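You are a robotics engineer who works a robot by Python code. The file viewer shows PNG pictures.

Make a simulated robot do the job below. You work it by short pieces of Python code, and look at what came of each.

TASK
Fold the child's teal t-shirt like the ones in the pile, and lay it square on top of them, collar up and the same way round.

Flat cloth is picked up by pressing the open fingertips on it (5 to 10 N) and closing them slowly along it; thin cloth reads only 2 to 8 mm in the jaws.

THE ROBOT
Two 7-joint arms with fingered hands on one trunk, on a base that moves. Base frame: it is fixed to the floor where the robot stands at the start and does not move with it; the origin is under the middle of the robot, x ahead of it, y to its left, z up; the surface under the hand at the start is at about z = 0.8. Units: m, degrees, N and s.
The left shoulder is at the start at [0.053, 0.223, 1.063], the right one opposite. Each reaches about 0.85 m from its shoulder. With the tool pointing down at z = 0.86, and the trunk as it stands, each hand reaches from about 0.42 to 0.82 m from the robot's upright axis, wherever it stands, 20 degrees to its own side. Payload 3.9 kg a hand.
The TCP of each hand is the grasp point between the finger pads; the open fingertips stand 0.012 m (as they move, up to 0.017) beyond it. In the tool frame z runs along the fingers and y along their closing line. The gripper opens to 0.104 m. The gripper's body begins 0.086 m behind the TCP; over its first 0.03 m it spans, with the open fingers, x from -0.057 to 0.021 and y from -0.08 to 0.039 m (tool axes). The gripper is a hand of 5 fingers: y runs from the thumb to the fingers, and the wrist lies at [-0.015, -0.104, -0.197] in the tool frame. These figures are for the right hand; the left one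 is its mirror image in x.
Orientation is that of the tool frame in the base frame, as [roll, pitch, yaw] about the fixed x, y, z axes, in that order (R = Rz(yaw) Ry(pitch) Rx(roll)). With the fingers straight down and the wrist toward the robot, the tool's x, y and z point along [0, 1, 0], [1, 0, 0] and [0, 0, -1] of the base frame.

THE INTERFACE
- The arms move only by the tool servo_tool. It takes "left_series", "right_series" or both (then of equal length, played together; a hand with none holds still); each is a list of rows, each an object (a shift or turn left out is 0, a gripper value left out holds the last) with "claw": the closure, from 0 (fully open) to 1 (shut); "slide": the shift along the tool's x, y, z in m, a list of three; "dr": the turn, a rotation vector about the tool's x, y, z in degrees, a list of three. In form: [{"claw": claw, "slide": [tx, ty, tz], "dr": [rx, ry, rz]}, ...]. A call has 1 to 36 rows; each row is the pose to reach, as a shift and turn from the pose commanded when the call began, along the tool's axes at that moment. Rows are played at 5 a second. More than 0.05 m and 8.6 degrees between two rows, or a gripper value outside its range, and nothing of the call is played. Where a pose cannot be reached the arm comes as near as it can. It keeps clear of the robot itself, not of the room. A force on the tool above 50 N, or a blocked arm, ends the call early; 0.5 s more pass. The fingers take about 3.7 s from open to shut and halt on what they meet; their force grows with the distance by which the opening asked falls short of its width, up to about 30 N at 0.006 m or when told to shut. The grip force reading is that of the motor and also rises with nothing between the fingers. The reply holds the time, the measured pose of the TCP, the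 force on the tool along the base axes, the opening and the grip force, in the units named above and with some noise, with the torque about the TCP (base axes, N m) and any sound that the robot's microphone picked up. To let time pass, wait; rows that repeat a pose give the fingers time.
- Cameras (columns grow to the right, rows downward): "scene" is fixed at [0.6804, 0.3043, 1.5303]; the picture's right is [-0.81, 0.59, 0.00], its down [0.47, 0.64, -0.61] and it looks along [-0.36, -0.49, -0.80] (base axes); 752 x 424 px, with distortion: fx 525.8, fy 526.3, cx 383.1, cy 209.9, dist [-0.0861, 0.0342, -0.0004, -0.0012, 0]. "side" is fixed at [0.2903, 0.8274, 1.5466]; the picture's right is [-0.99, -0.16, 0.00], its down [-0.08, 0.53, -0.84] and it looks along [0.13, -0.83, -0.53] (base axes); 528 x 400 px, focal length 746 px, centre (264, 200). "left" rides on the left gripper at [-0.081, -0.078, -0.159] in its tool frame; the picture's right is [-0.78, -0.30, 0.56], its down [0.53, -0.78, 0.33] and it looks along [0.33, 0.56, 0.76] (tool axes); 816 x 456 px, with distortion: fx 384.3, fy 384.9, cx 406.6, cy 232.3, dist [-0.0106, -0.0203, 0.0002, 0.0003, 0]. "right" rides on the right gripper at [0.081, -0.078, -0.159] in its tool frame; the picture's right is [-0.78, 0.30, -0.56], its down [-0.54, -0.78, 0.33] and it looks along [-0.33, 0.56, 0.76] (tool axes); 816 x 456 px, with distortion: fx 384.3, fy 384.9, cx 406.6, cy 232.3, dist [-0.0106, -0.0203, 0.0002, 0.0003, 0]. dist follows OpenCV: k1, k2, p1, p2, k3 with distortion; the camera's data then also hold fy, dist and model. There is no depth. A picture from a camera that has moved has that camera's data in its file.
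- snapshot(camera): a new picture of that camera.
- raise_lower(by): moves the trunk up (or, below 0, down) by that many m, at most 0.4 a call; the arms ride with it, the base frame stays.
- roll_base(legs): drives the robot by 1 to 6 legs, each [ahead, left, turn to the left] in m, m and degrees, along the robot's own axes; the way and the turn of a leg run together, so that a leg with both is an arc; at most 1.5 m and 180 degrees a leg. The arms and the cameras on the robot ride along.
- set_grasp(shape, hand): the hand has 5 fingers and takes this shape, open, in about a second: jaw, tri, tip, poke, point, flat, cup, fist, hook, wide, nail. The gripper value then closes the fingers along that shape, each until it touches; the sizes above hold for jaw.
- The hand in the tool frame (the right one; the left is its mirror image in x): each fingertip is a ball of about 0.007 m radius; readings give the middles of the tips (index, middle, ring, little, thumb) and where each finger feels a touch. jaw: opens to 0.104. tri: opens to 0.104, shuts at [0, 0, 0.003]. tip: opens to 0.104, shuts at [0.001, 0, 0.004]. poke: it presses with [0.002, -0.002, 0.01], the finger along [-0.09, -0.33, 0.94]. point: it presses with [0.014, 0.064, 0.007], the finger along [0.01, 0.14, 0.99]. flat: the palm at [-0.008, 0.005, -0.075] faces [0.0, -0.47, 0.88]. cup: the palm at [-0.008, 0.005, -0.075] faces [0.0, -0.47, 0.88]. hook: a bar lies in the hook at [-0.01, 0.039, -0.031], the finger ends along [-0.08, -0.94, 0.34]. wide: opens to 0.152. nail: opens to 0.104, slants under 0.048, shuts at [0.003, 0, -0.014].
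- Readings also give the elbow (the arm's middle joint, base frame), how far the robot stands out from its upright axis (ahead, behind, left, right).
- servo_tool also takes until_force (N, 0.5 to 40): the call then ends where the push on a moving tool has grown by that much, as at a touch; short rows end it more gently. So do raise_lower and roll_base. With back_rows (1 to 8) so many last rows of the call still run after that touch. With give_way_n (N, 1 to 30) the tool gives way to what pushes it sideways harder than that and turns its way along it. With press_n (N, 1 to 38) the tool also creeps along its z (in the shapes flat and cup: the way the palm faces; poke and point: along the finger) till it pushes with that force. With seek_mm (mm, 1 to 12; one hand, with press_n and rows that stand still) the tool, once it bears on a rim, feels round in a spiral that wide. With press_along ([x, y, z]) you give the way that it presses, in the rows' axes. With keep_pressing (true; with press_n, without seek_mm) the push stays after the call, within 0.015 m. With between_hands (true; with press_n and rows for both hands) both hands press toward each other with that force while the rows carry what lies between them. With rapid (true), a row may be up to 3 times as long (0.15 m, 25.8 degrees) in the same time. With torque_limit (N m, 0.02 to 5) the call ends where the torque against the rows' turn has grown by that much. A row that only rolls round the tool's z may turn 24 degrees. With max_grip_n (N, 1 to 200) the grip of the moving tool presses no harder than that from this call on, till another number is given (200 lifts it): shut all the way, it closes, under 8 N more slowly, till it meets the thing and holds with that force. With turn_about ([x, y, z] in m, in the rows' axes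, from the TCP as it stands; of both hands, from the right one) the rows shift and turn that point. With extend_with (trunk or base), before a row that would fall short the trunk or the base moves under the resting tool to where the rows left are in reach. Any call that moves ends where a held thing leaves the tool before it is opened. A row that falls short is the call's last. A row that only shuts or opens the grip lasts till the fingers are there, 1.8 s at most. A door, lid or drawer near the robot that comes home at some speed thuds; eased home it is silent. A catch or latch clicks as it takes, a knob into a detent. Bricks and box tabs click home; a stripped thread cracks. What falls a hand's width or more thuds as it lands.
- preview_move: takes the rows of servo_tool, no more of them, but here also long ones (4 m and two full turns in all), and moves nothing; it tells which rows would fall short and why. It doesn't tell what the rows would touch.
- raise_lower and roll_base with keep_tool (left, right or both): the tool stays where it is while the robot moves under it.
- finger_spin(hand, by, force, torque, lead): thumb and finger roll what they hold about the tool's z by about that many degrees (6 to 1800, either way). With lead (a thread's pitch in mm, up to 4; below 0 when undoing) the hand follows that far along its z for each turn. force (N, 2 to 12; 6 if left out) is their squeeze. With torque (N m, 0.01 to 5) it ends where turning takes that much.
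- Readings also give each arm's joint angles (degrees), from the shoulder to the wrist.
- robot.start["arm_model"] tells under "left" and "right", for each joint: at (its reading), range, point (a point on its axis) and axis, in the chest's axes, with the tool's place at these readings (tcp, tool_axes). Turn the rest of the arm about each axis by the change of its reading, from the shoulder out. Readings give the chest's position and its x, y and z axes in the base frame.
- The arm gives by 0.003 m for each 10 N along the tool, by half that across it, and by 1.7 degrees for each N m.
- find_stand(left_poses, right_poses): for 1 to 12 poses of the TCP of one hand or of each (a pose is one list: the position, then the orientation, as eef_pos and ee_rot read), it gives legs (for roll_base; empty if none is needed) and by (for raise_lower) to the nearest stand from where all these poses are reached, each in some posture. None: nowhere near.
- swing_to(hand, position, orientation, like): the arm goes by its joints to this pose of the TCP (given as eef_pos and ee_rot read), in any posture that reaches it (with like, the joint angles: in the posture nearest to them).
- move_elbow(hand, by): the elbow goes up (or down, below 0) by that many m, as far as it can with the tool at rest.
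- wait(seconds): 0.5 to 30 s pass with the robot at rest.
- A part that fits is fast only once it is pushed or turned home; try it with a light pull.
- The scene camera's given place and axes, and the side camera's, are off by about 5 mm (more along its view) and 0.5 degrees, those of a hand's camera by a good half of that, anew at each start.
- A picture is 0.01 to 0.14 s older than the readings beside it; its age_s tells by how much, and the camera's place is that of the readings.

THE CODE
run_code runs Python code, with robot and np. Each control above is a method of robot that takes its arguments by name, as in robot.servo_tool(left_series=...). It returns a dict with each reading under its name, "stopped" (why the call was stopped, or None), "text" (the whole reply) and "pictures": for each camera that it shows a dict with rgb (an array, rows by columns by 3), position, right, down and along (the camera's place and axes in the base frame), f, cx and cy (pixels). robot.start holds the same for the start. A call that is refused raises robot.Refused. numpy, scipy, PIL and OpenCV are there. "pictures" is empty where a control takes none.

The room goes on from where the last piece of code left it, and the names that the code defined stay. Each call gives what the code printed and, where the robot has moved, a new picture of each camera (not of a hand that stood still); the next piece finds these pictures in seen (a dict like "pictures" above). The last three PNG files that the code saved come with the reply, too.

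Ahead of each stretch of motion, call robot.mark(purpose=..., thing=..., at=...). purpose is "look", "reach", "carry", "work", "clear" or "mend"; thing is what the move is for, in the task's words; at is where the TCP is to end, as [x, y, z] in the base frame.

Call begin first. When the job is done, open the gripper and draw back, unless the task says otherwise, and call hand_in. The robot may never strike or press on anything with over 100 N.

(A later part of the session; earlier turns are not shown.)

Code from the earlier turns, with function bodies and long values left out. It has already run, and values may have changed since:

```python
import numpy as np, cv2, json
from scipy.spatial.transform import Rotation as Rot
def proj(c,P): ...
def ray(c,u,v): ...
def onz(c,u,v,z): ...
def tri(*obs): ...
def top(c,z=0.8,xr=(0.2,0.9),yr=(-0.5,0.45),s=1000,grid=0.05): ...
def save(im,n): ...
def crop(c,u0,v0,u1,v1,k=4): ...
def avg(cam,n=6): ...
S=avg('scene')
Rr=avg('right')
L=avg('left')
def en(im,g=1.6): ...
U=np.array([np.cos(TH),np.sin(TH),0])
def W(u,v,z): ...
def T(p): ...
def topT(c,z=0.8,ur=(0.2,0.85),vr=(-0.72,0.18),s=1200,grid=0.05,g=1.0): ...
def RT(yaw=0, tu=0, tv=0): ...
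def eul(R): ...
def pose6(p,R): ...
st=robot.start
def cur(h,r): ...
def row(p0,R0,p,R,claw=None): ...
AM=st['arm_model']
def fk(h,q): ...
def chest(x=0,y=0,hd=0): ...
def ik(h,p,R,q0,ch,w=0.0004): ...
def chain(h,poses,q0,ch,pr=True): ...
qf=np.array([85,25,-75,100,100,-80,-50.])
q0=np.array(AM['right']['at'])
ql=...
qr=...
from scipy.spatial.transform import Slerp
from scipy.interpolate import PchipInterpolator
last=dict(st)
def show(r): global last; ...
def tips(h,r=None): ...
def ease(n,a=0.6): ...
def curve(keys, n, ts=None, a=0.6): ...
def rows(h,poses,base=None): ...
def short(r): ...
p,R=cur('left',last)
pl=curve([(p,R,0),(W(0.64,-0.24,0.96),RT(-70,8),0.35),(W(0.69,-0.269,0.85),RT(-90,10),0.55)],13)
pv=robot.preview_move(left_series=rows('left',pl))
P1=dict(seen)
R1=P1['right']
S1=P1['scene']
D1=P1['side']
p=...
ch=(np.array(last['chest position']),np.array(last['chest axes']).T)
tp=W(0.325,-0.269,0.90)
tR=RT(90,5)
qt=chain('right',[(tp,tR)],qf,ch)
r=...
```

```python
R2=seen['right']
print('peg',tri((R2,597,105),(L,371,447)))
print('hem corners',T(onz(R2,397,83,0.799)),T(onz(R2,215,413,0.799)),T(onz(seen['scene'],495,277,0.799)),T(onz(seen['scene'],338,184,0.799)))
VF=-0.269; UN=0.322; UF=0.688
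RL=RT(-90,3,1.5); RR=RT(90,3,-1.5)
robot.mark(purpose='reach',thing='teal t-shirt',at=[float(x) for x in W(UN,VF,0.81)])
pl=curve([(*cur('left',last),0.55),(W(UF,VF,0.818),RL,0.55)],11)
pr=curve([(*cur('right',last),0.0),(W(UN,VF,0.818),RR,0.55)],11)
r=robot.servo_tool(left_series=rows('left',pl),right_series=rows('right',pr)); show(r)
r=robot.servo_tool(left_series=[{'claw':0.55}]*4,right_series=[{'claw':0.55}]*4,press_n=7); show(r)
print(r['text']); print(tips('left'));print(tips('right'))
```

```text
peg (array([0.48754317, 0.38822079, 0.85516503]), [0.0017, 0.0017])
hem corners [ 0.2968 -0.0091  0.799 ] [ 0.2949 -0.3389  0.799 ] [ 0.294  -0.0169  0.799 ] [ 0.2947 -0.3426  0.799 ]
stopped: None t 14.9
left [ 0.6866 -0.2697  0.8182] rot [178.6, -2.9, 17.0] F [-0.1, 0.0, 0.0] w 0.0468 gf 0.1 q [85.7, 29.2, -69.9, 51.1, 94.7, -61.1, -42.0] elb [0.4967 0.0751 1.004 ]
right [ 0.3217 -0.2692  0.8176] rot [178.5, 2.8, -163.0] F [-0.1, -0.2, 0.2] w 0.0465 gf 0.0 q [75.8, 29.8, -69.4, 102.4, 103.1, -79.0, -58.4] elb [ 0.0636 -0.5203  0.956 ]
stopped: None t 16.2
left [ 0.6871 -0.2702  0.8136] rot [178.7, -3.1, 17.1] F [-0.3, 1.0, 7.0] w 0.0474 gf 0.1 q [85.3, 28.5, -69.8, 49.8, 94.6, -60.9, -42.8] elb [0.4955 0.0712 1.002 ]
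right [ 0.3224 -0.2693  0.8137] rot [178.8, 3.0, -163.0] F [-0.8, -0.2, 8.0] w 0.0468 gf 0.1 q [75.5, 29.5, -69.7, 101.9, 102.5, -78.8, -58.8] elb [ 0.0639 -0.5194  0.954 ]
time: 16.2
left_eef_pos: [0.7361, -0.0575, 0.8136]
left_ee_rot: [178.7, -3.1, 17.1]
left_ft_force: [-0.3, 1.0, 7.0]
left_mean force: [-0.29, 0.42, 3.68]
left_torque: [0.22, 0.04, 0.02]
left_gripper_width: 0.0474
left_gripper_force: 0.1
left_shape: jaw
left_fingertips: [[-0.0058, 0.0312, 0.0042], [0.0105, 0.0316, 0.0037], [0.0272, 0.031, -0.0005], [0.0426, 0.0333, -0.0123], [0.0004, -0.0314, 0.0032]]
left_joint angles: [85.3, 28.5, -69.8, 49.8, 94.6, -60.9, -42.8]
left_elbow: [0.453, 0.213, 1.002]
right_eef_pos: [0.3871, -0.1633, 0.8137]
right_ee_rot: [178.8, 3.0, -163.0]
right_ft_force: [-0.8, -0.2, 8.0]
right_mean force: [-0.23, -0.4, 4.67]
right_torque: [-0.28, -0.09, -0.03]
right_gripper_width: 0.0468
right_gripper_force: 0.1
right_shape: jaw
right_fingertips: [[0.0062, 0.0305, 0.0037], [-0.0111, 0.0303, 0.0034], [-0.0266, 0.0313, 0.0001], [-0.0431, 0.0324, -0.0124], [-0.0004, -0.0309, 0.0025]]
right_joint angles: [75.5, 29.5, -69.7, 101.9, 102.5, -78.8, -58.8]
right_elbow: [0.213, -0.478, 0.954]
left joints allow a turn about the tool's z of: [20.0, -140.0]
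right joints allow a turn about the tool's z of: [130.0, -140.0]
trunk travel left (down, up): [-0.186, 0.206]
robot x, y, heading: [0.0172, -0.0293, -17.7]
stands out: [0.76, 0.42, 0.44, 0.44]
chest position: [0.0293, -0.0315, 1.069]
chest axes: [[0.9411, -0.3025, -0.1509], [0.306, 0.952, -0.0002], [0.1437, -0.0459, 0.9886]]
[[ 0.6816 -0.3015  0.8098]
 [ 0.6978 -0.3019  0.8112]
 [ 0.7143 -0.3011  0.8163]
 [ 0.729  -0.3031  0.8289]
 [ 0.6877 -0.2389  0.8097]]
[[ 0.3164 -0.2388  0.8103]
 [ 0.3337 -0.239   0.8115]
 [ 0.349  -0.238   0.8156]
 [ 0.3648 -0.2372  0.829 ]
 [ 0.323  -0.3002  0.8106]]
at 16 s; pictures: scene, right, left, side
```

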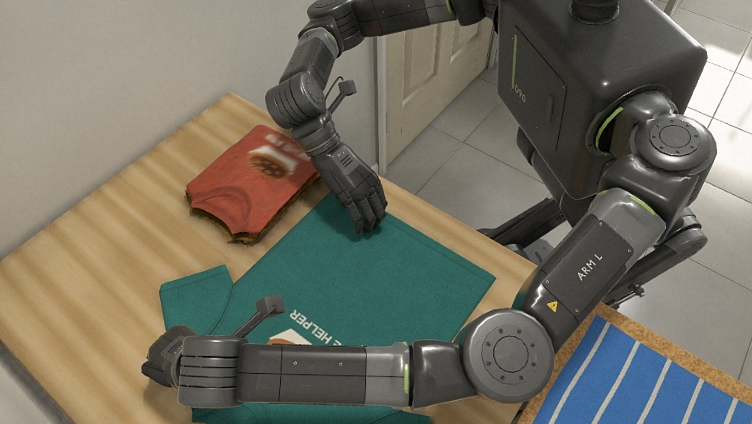

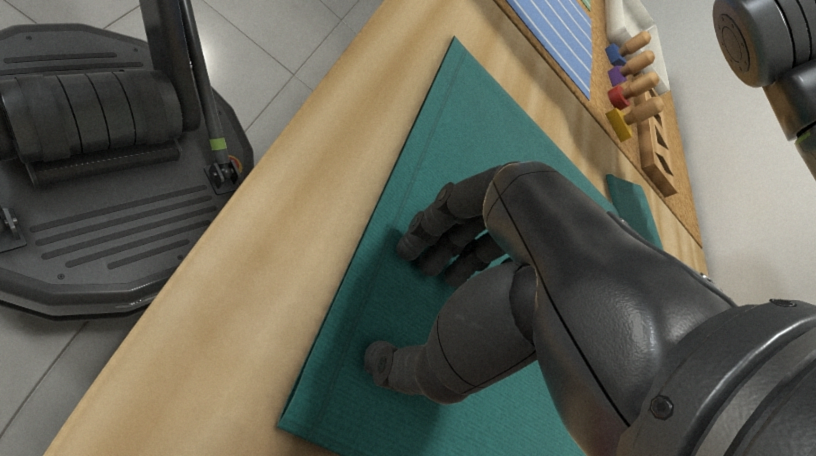

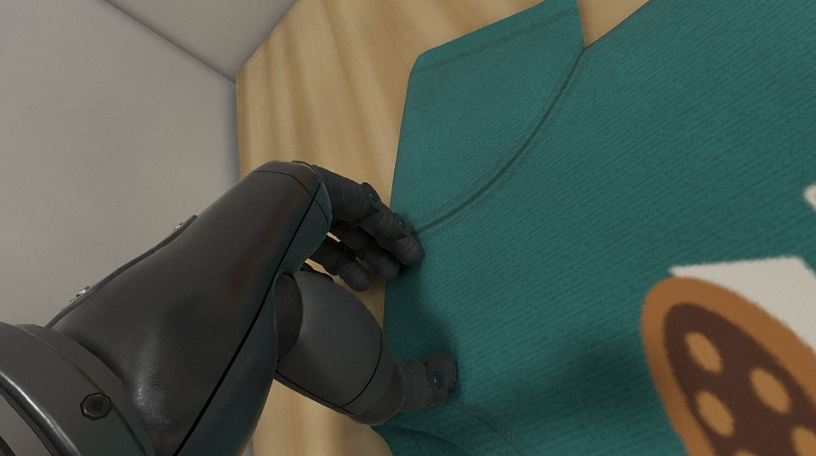

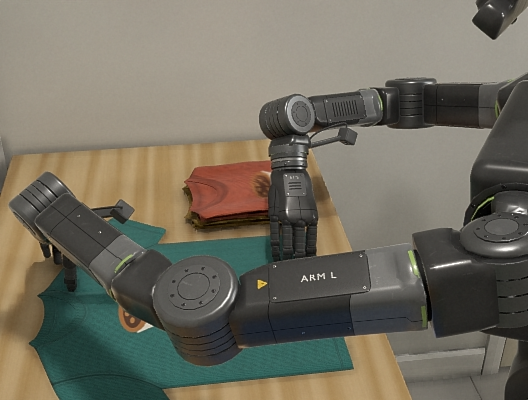

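```python
def turnrows(h,axis,deg,n,claw,hold=2):
    p,R=cur(h,last); a=R.T@axis
    return [{'claw':claw,'dr':[float(x) for x in a*deg*min(1,(i+1)/n)]} for i in range(n+hold)]
def cop(h):
    F=np.array(last[h+'_ft_force']);t=np.array(last[h+'_torque']); return T(np.cross(F,t)/(F@F))
robot.mark(purpose='reach',thing='teal t-shirt',at=[float(x) for x in W(UN,VF,0.812)])
r=robot.servo_tool(left_series=turnrows('left',U,2.5,2,0.55),right_series=turnrows('right',U,-2.5,2,0.55),press_n=7); show(r)
print(cop('left'),cop('right')); print(tips('left'));print(tips('right')); print([l for l in r['text'].split('\n') if 'touch' in l or 'feel' in l])
```

```text
stopped: None t 17.5
left [ 0.6876 -0.2712  0.8136] rot [-179.7, -3.0, 17.0] F [0.2, 0.6, 7.0] w 0.0468 gf 0.0 q [86.1, 27.4, -70.3, 48.4, 93.9, -62.1, -42.4] elb [0.4953 0.064  1.005 ]
right [ 0.3227 -0.2684  0.8138] rot [-179.5, 3.1, -162.6] F [0.8, 0.6, 7.8] w 0.0462 gf 0.0 q [76.2, 29.0, -70.3, 102.5, 101.3, -79.2, -57.7] elb [ 0.0674 -0.5184  0.957 ]
[-0.0059 -0.025   0.0021] [-0.0053  0.0272 -0.0005]
[[ 0.6817 -0.3006  0.8087]
 [ 0.6992 -0.3011  0.8112]
 [ 0.7147 -0.3022  0.8154]
 [ 0.7295 -0.3045  0.8279]
 [ 0.6871 -0.2403  0.8107]]
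[[ 0.317  -0.2389  0.8093]
 [ 0.3338 -0.238   0.8107]
 [ 0.3491 -0.2369  0.8149]
 [ 0.3649 -0.2356  0.8282]
 [ 0.3235 -0.2993  0.8116]]
[]
at 18 s; pictures: scene, side
```

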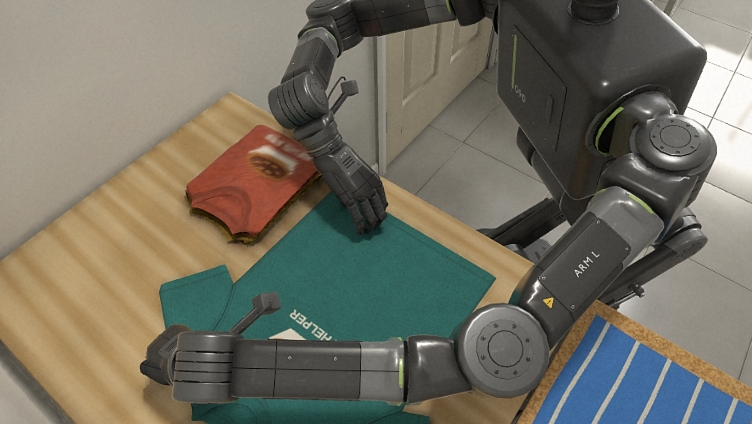

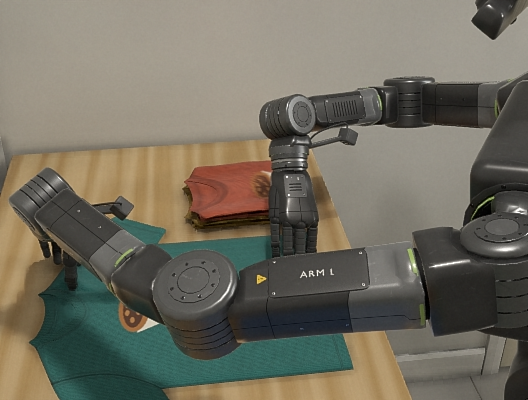

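```python
robot.mark(purpose='work',thing='teal t-shirt',at=[float(x) for x in W(UN,VF,0.812)])
def pinch(h,axis,deg,c0=0.55,n=12):
    p,R=cur(h,last); a=[float(x) for x in R.T@axis*deg]
    return [{'claw':c0,'dr':a}]+[{'claw':float(c),'dr':a} for c in np.linspace(c0,1,n+1)[1:]]+[{'claw':1.0,'dr':a}]
r=robot.servo_tool(left_series=pinch('left',U,-1.0),right_series=pinch('right',U,1.1),press_n=7); show(r)
print(cop('left'),cop('right')); print(tips('left'));print(tips('right')); print([l for l in r['text'].split('\n') if 'touch' in l or 'feel' in l])
```

```text
stopped: None t 23.7
left [ 0.6873 -0.2713  0.8128] rot [179.5, -3.0, 17.0] F [-1.9, -0.1, 7.2] w 0.0072 gf 30.1 q [85.6, 27.7, -69.7, 48.8, 94.0, -61.6, -42.7] elb [0.4953 0.0671 1.003 ]
right [ 0.3238 -0.2685  0.8127] rot [179.5, 3.3, -162.7] F [2.5, 1.2, 8.0] w 0.0057 gf 30.2 q [75.5, 29.2, -69.7, 102.1, 101.7, -78.9, -58.6] elb [ 0.0664 -0.5181  0.954 ]
[-0.004  -0.0131 -0.0002] [-0.0048  0.0107  0.0011]
[[ 0.6863 -0.2835  0.81  ]
 [ 0.6993 -0.2822  0.8104]
 [ 0.715  -0.2788  0.8147]
 [ 0.7301 -0.28    0.8272]
 [ 0.6882 -0.2692  0.8128]]
[[ 0.3127 -0.2577  0.8091]
 [ 0.3362 -0.2585  0.8104]
 [ 0.3507 -0.2623  0.813 ]
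 [ 0.3652 -0.2602  0.8267]
 [ 0.3214 -0.2668  0.8143]]
[]
at 24 s; pictures: scene, right, left, side
```

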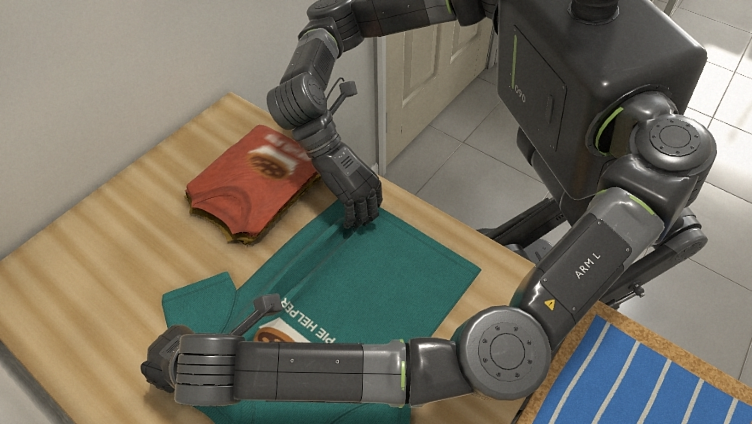

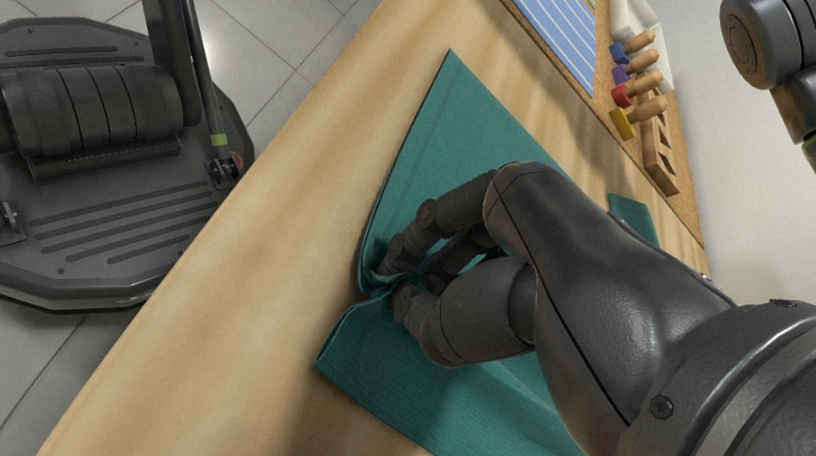

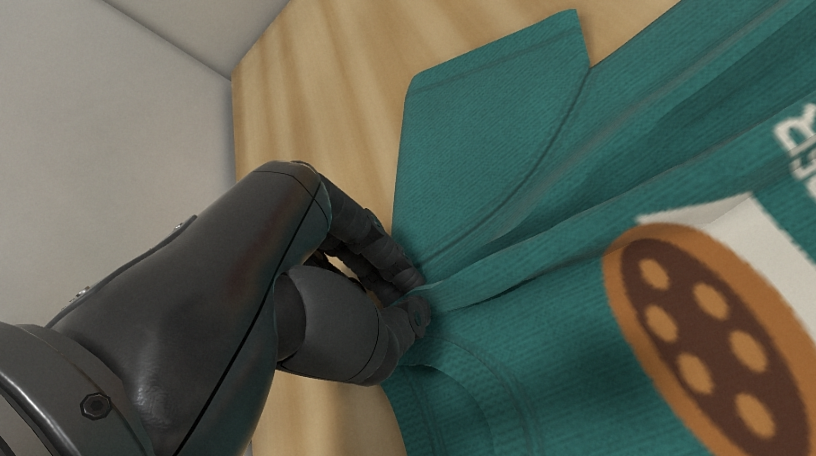

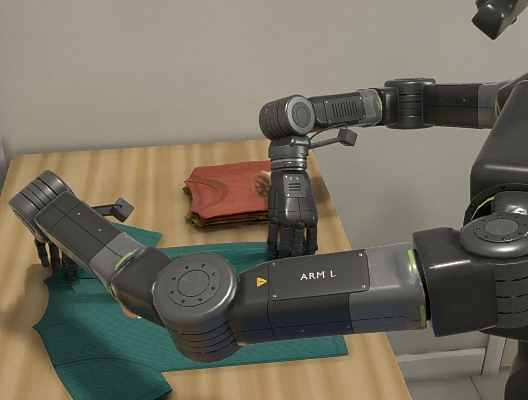

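```python
save(en(crop(seen['right'],290,170,490,400,4),1.8),'a.png')
robot.mark(purpose='work',thing='teal t-shirt',at=[float(x) for x in W(UN,-0.075,1.0)])
RL=RT(-90,3,0.3); RR=RT(90,3,-0.3)
def both(kl,kr,n,ts=None,a=0.6,check=True,**kw):
    pl=curve([(*cur('left',last),kl[0][2] if len(kl[0])>2 else 1)]+kl,n,ts,a)
    pr=curve([(*cur('right',last),kr[0][2] if len(kr[0])>2 else 1)]+kr,n,ts,a)
    return play(pl,pr,check,**kw)
def play(pl,pr,check=True,**kw):
    A={}
    if pl: A['left_series']=rows('left',pl)
    if pr: A['right_series']=rows('right',pr)
    if check:
        pv=robot.preview_move(**A)
        if 'would fall short' in pv['text']: print(short(pv)); return None
    r=robot.servo_tool(**A,**kw); show(r); return r
r=both([(W(UF,-0.262,0.84),RL,1),(W(UF,-0.24,0.875),RL,1)],[(W(UN+0.001,-0.262,0.84),RR,1),(W(UN+0.001,-0.24,0.875),RR,1)],8)
save(en(crop(robot.snapshot(camera='right')['pictures']['right'],250,120,560,456,3),1.8),'b.png')
```

```text
stopped: None t 25.8
left [ 0.6883 -0.2386  0.8705] rot [-179.7, -2.6, 17.0] F [-0.4, -0.2, -0.1] w 0.0066 gf 29.9 q [89.5, 33.7, -67.9, 56.4, 93.9, -68.3, -38.4] elb [0.503  0.0993 1.026 ]
right [ 0.322  -0.2403  0.8713] rot [-179.9, 2.6, -163.2] F [0.6, -0.1, -0.3] w 0.0027 gf 29.8 q [81.2, 25.7, -67.2, 105.4, 104.3, -81.7, -48.5] elb [ 0.091 -0.513  0.98 ]
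at 26 s; pictures: scene, right, left, side, a.png, b.png
```

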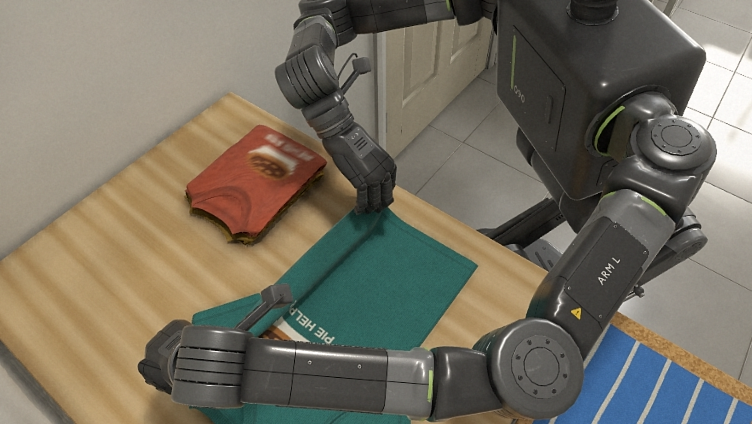

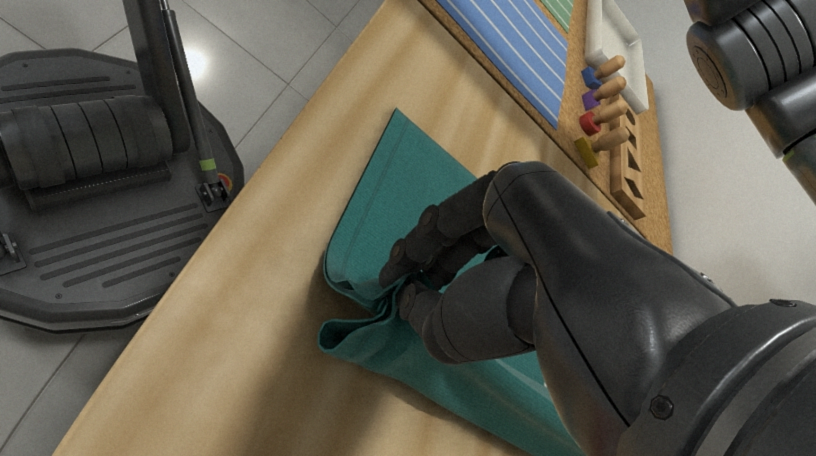

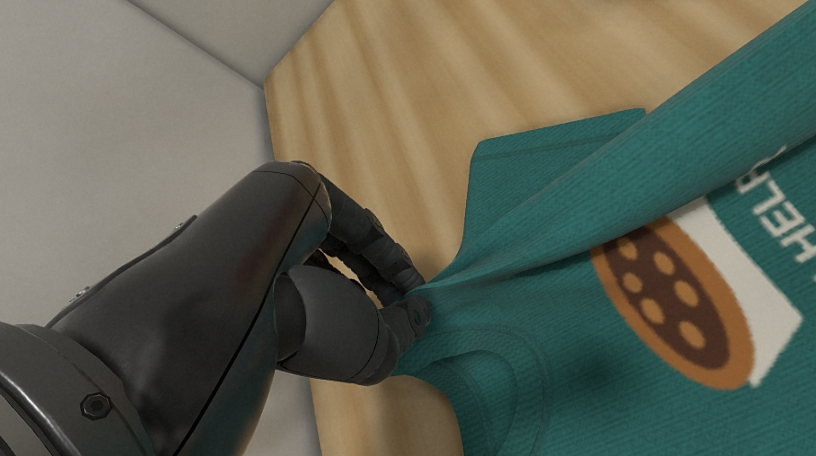

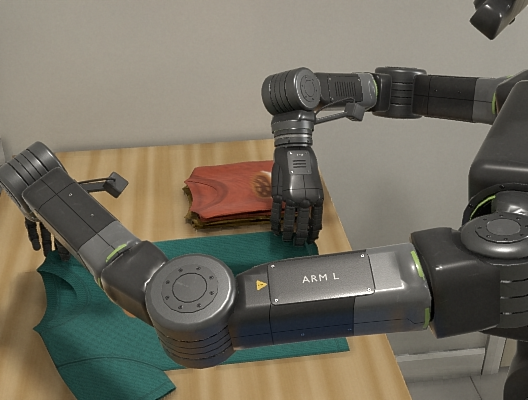

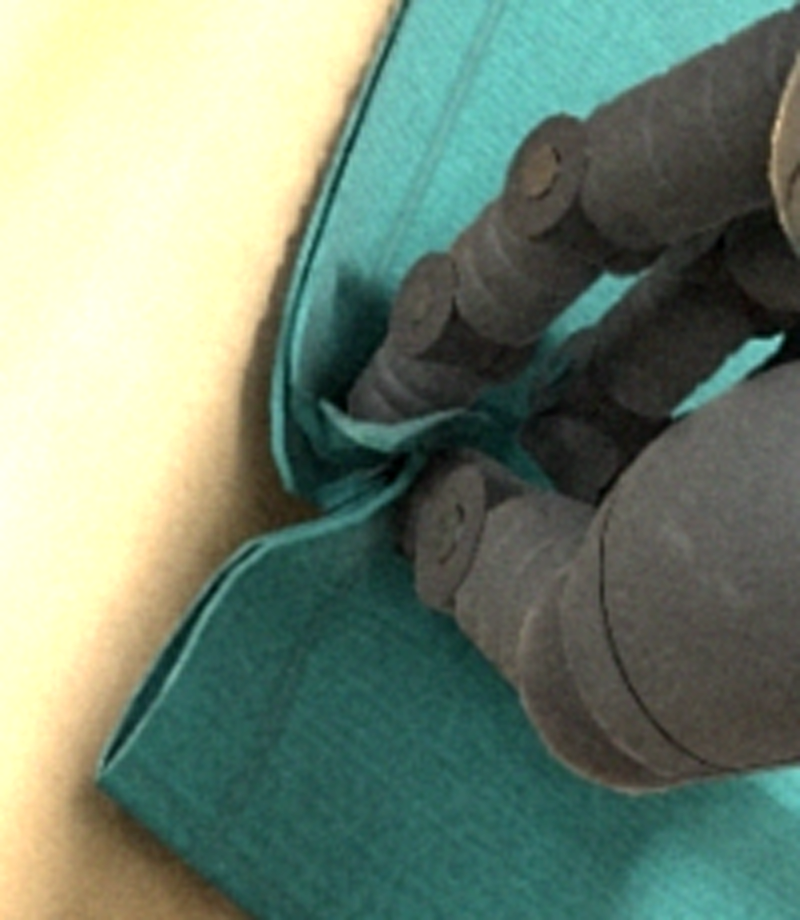

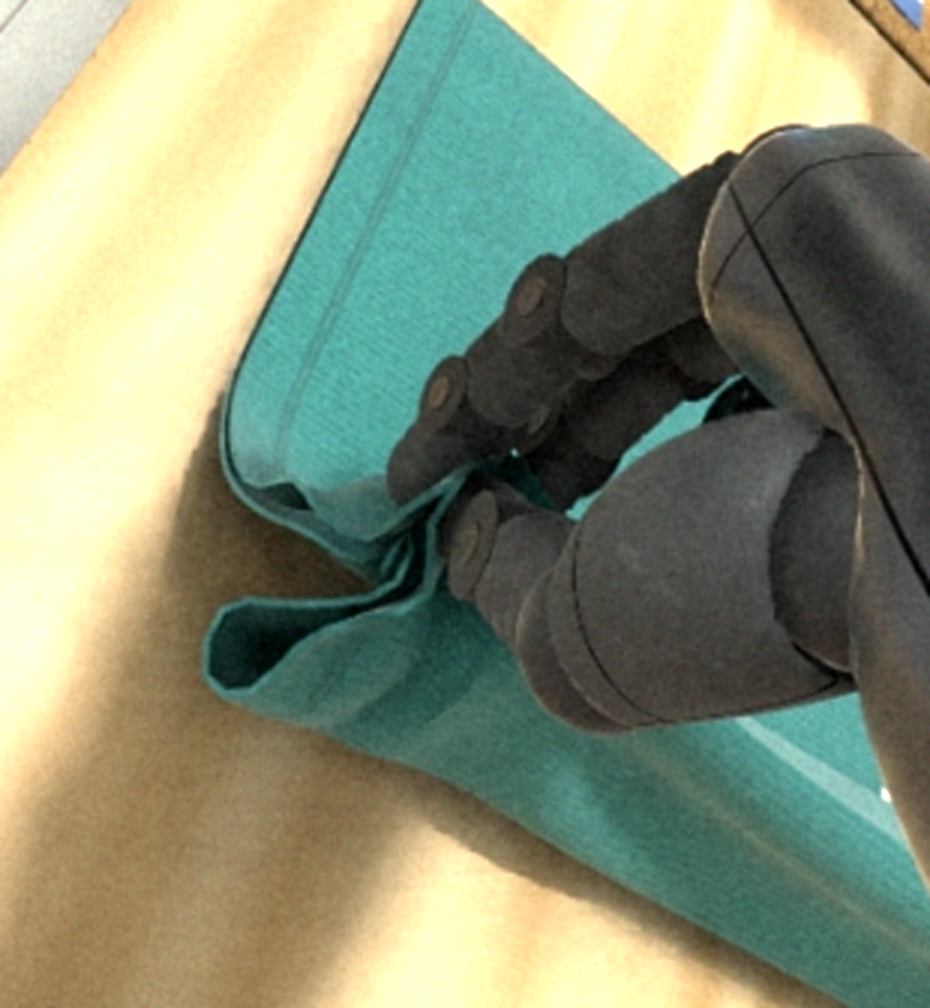

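```python
r=both([(W(UF+0.001,-0.185,0.94),RL,1),(W(UF+0.001,-0.115,0.99),RL,1)],[(W(UN,-0.185,0.94),RR,1),(W(UN,-0.115,0.99),RR,1)],13)
```

```text
stopped: None t 29.8
left [ 0.6887 -0.1149  0.9897] rot [179.4, -3.2, 17.0] F [-0.8, -0.3, -0.3] w 0.0066 gf 30.6 q [98.1, 50.6, -63.3, 68.8, 100.2, -82.3, -37.3] elb [0.4984 0.1937 1.069 ]
right [ 0.3208 -0.1144  0.9893] rot [179.6, 3.3, -162.6] F [0.9, -0.3, -0.5] w 0.0027 gf 30.3 q [96.1, 7.6, -63.9, 104.4, 108.4, -80.7, -27.1] elb [ 0.1774 -0.4526  1.056 ]
at 30 s; pictures: scene, right, left, side
```

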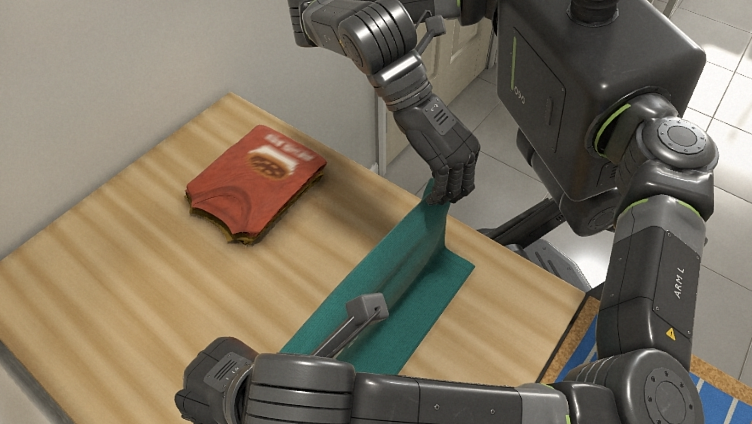

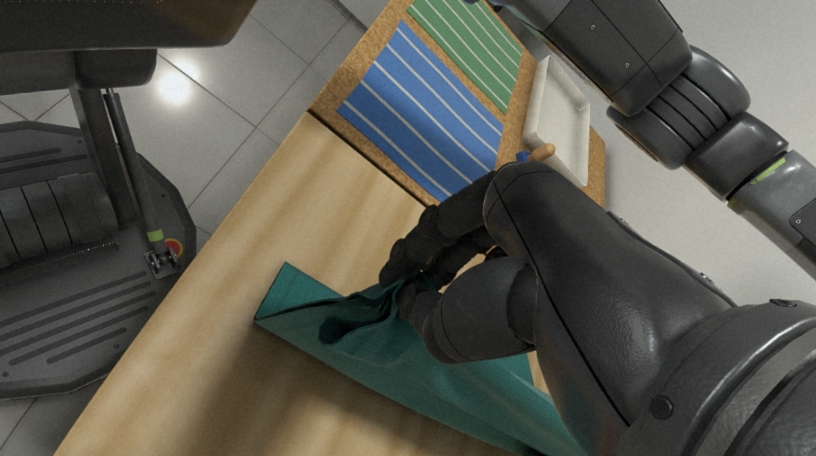

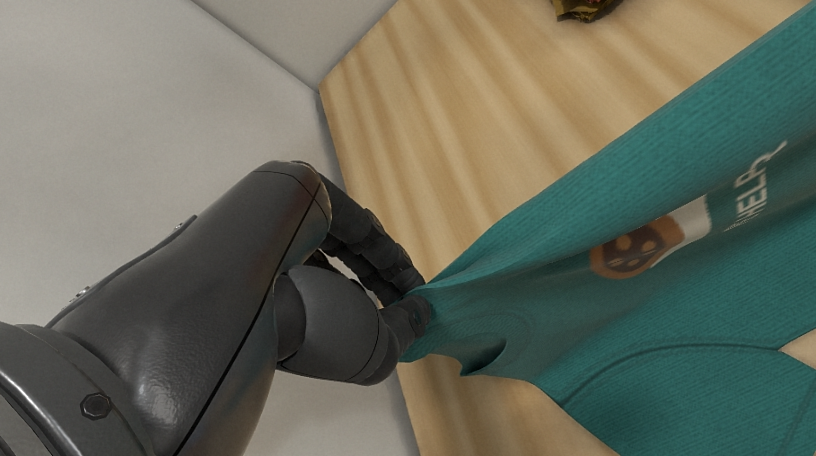

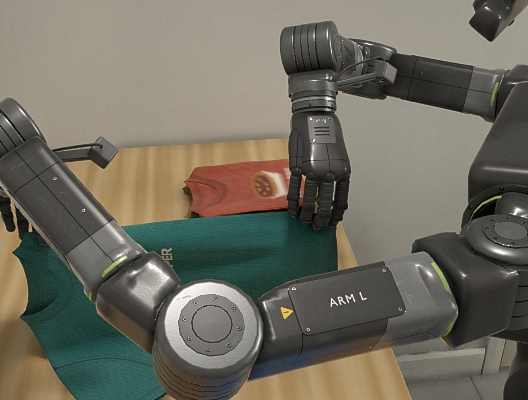

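```python
save(en(crop(seen['right'],230,230,620,456,4),1.9),'a.png')
print('hem left',T(onz(seen['right'],286,262,0.801)),T(onz(seen['scene'],475,266,0.801)),'bend',T(onz(seen['right'],254,320,0.803)))
print('armpit',T(onz(seen['left'],779,349,0.801)),'shoulder',T(onz(seen['left'],560,405,0.801)))
save(topT(seen['left'],0.801,(0.4,0.85),(-0.35,0.1),1500),'b.png')
```

```text
hem left [ 0.2983 -0.0471  0.801 ] [ 0.2966 -0.053   0.801 ] bend [ 0.2989 -0.1075  0.803 ]
armpit [ 0.5525 -0.0426  0.801 ] shoulder [ 0.6996 -0.0657  0.801 ]
at 30 s; pictures: a.png, b.png
```

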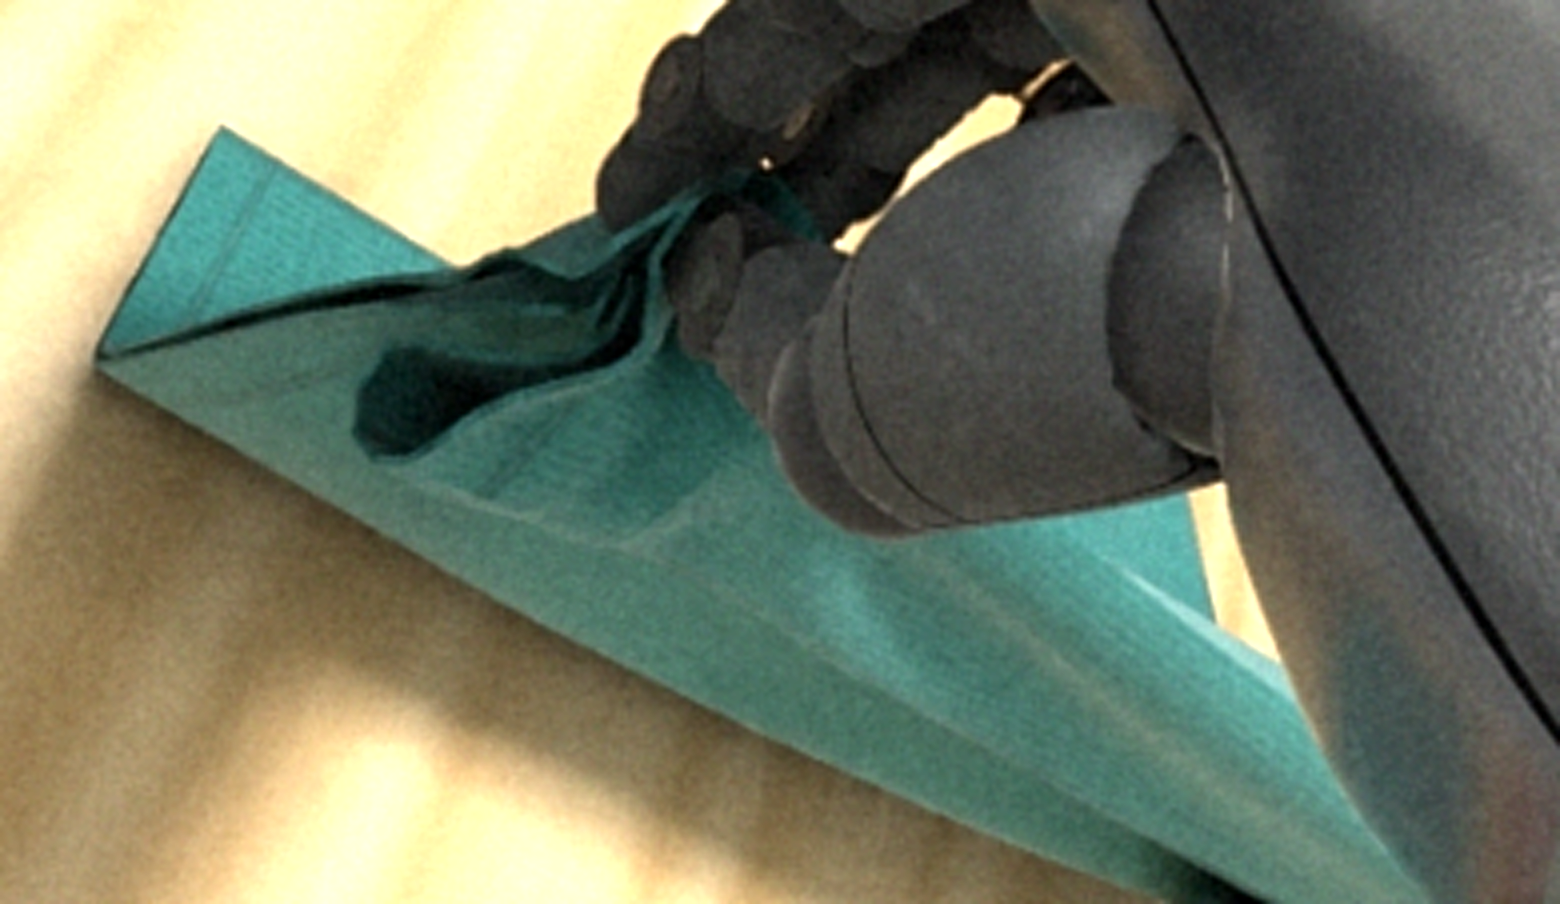

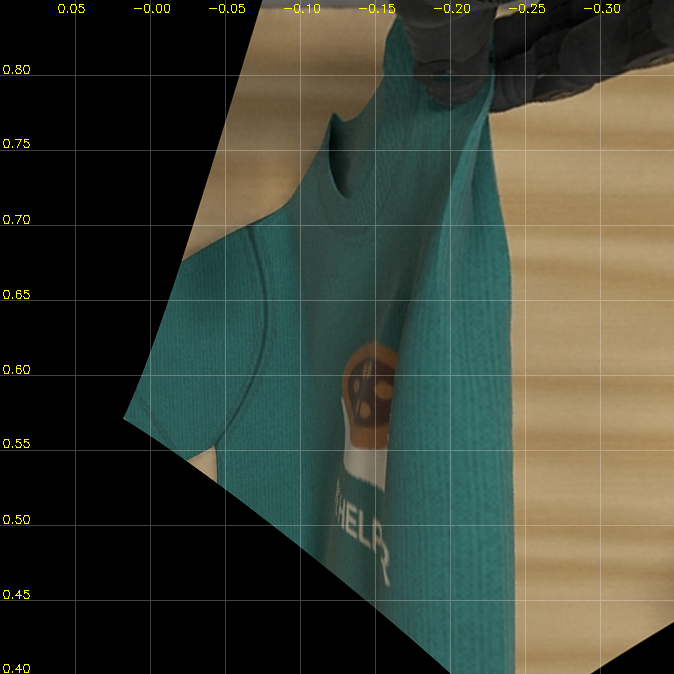

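```python
def laypath(u0,u1,v0,z0,v1,z1,R0,R1,n,ex=1.25,a=0.5):
    th=np.linspace(0,np.pi/2,400); a_=np.sin(th)**(2/ex); b_=np.abs(np.cos(th))**(2/ex)
    s=np.r_[0,np.cumsum(np.hypot(np.diff(a_),np.diff(b_)))]; s/=s[-1]
    sl=Slerp([0,1],Rot.from_matrix(np.array([R0,R1]))); out=[]
    for t in np.clip(ease(n,a),0,1):
        A=np.interp(t,s,a_);B=np.interp(t,s,b_); k=np.clip((t-0.35)/0.65,0,1)
        out.append((W(u0+(u1-u0)*t,v0+(v1-v0)*A,z1+(z0-z1)*B),sl(k).as_matrix(),1))
    return out
robot.mark(purpose='work',thing='teal t-shirt',at=[float(x) for x in W(UN,-0.288,0.82)])
RL2=RT(-90,7,-16);RR2=RT(90,3,-24)
pl=laypath(0.689,0.689,-0.115,0.99,-0.286,0.820,RL,RL2,22)
pr=laypath(0.321,0.321,-0.115,0.99,-0.288,0.820,RR,RR2,22)
r=play(pl,pr)
```

```text
stopped: None t 35.9
left [ 0.69   -0.2858  0.8204] rot [-164.1, -6.8, 15.1] F [-1.2, -0.6, 1.1] w 0.0036 gf 30.1 q [92.8, 14.1, -75.1, 32.2, 84.3, -71.8, -42.6] elb [ 0.4764 -0.0118  1.035 ]
right [ 0.3198 -0.2885  0.8207] rot [156.2, 2.7, -164.4] F [0.1, -0.1, 0.8] w 0.0027 gf 30.2 q [64.2, 32.6, -57.7, 92.3, 119.1, -81.7, -74.8] elb [ 0.0287 -0.5149  0.91  ]
at 36 s; pictures: scene, right, left, side
```

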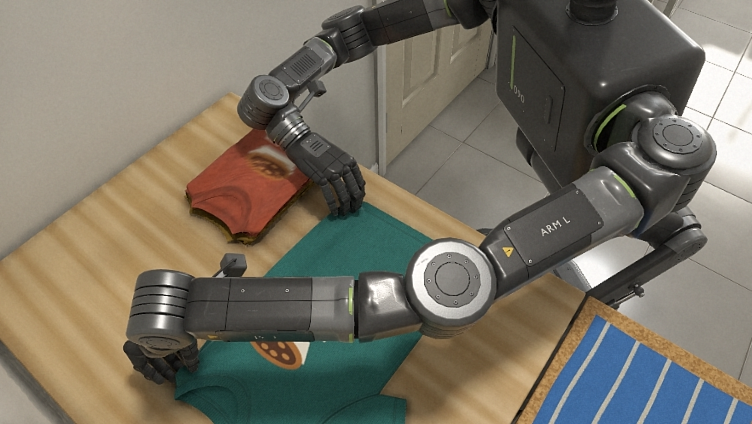

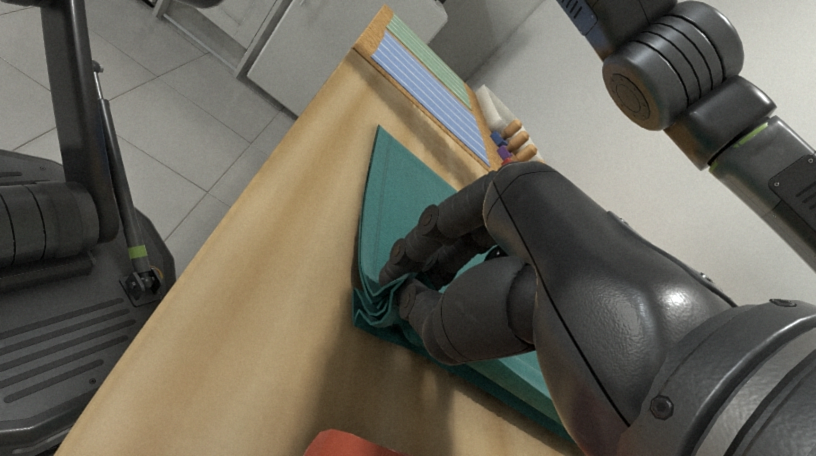

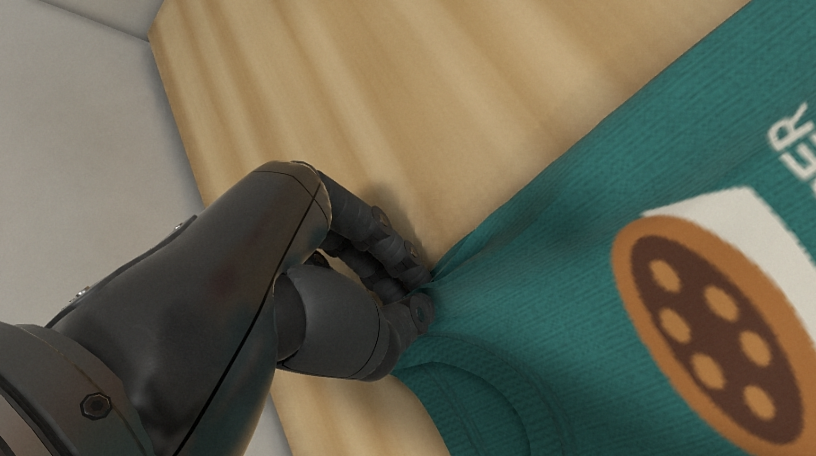

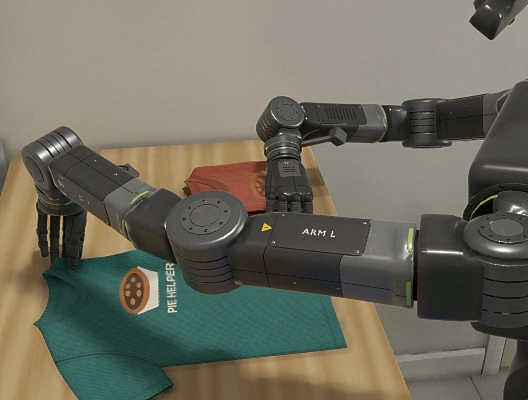

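```python
save(en(crop(avg('right',4),320,200,580,456,4),2.2),'a.png')
save(np.hstack([topT(seen['scene'],0.803,(0.25,0.78),(-0.4,0.1),1400,g=1.2),topT(seen['left'],0.803,(0.25,0.78),(-0.4,0.1),1400,g=1.2)]),'b.png')
print('hem left',T(onz(seen['right'],379,125,0.801)),T(onz(seen['right'],354,327,0.801)))
```

```text
hem left [ 0.295  -0.0525  0.801 ] [ 0.3071 -0.2994  0.801 ]
at 36 s; pictures: a.png, b.png
```

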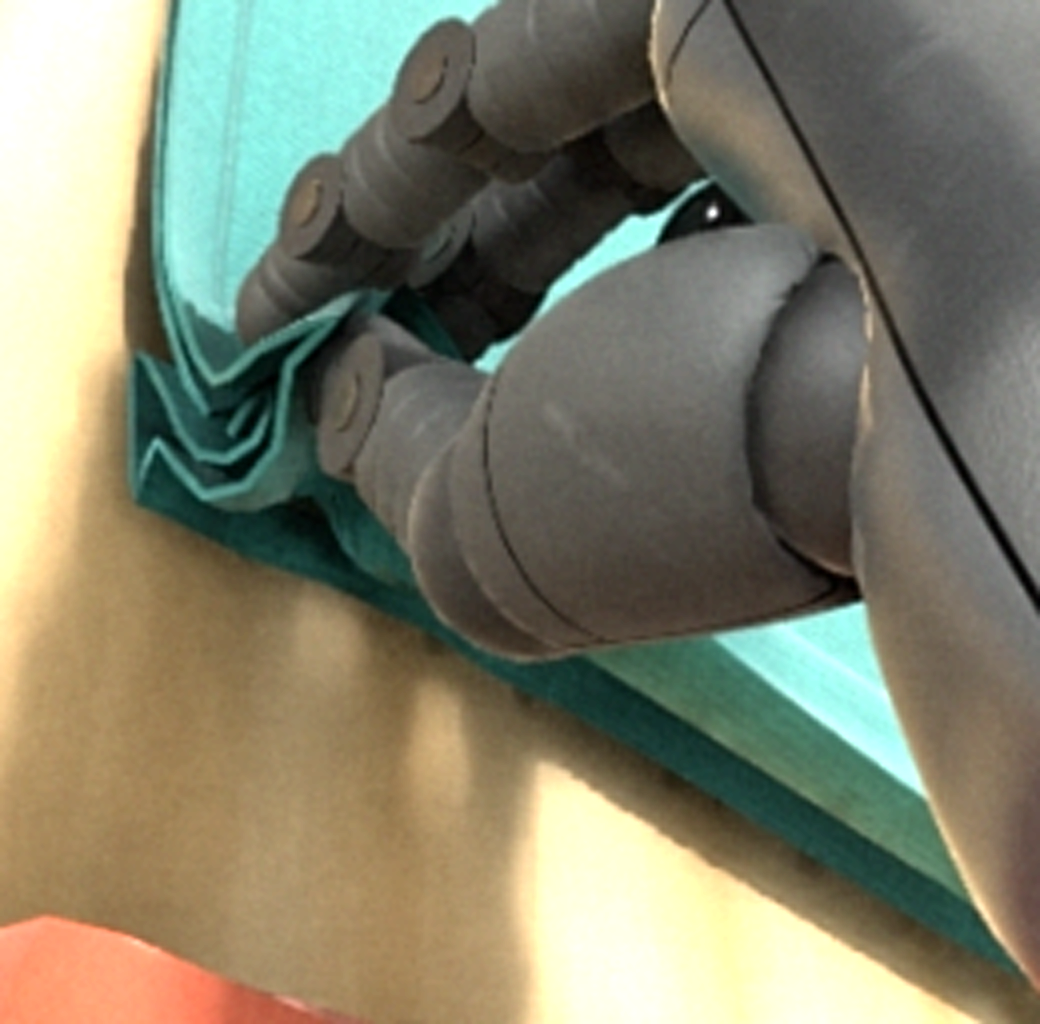

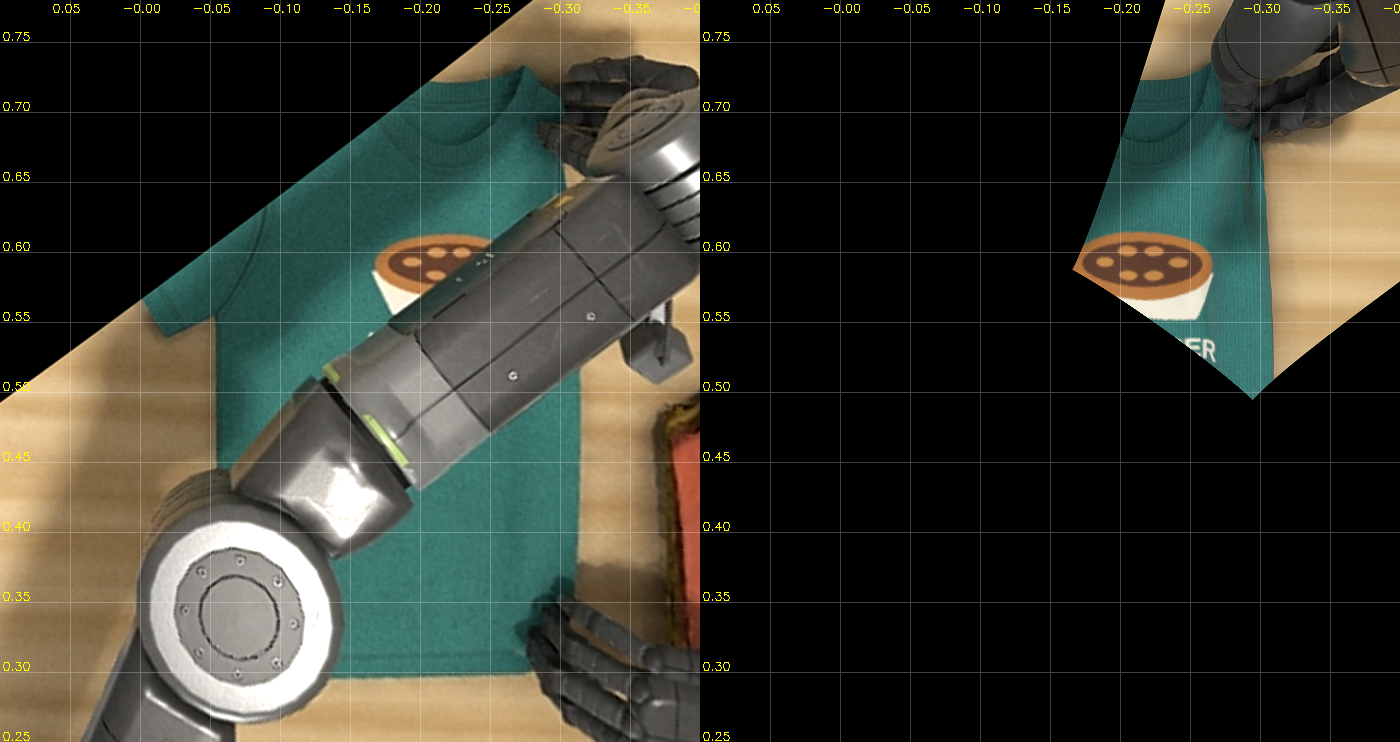

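```python
robot.mark(purpose='mend',thing='teal t-shirt',at=[float(x) for x in W(UN,-0.31,0.822)])
RL2=RT(-90,10,-9);RR2=RT(90,3,-24)
pl=curve([(*cur('left',last),1),(W(0.69,-0.222,0.887),RT(-90,6,-4),1)],8)
pr=curve([(*cur('right',last),1),(W(0.32,-0.222,0.887),RT(90,3,-10),1)],8)
pl+=curve([pl[-1],(W(0.69,-0.309,0.822),RL2,1)],12)
pr+=curve([pr[-1],(W(0.32,-0.311,0.822),RR2,1)],12)
r=play(pl,pr)
if r: save(en(crop(avg('right',3),320,200,580,456,4),2.2),'a.png')
```

```text
stopped: None t 40.7
left [ 0.6895 -0.3082  0.8209] rot [-170.6, -9.9, 15.6] F [-1.4, 0.4, 1.1] w 0.0033 gf 30.2 q [91.0, 16.8, -74.5, 39.1, 84.3, -64.7, -40.0] elb [0.481  0.0035 1.0261]
right [ 0.3205 -0.3112  0.8215] rot [156.1, 2.7, -164.3] F [0.0, 0.3, 0.7] w 0.0027 gf 29.8 q [65.0, 33.7, -57.4, 89.0, 120.7, -84.1, -77.8] elb [ 0.0253 -0.5191  0.916 ]
at 41 s; pictures: scene, right, left, side, a.png
```

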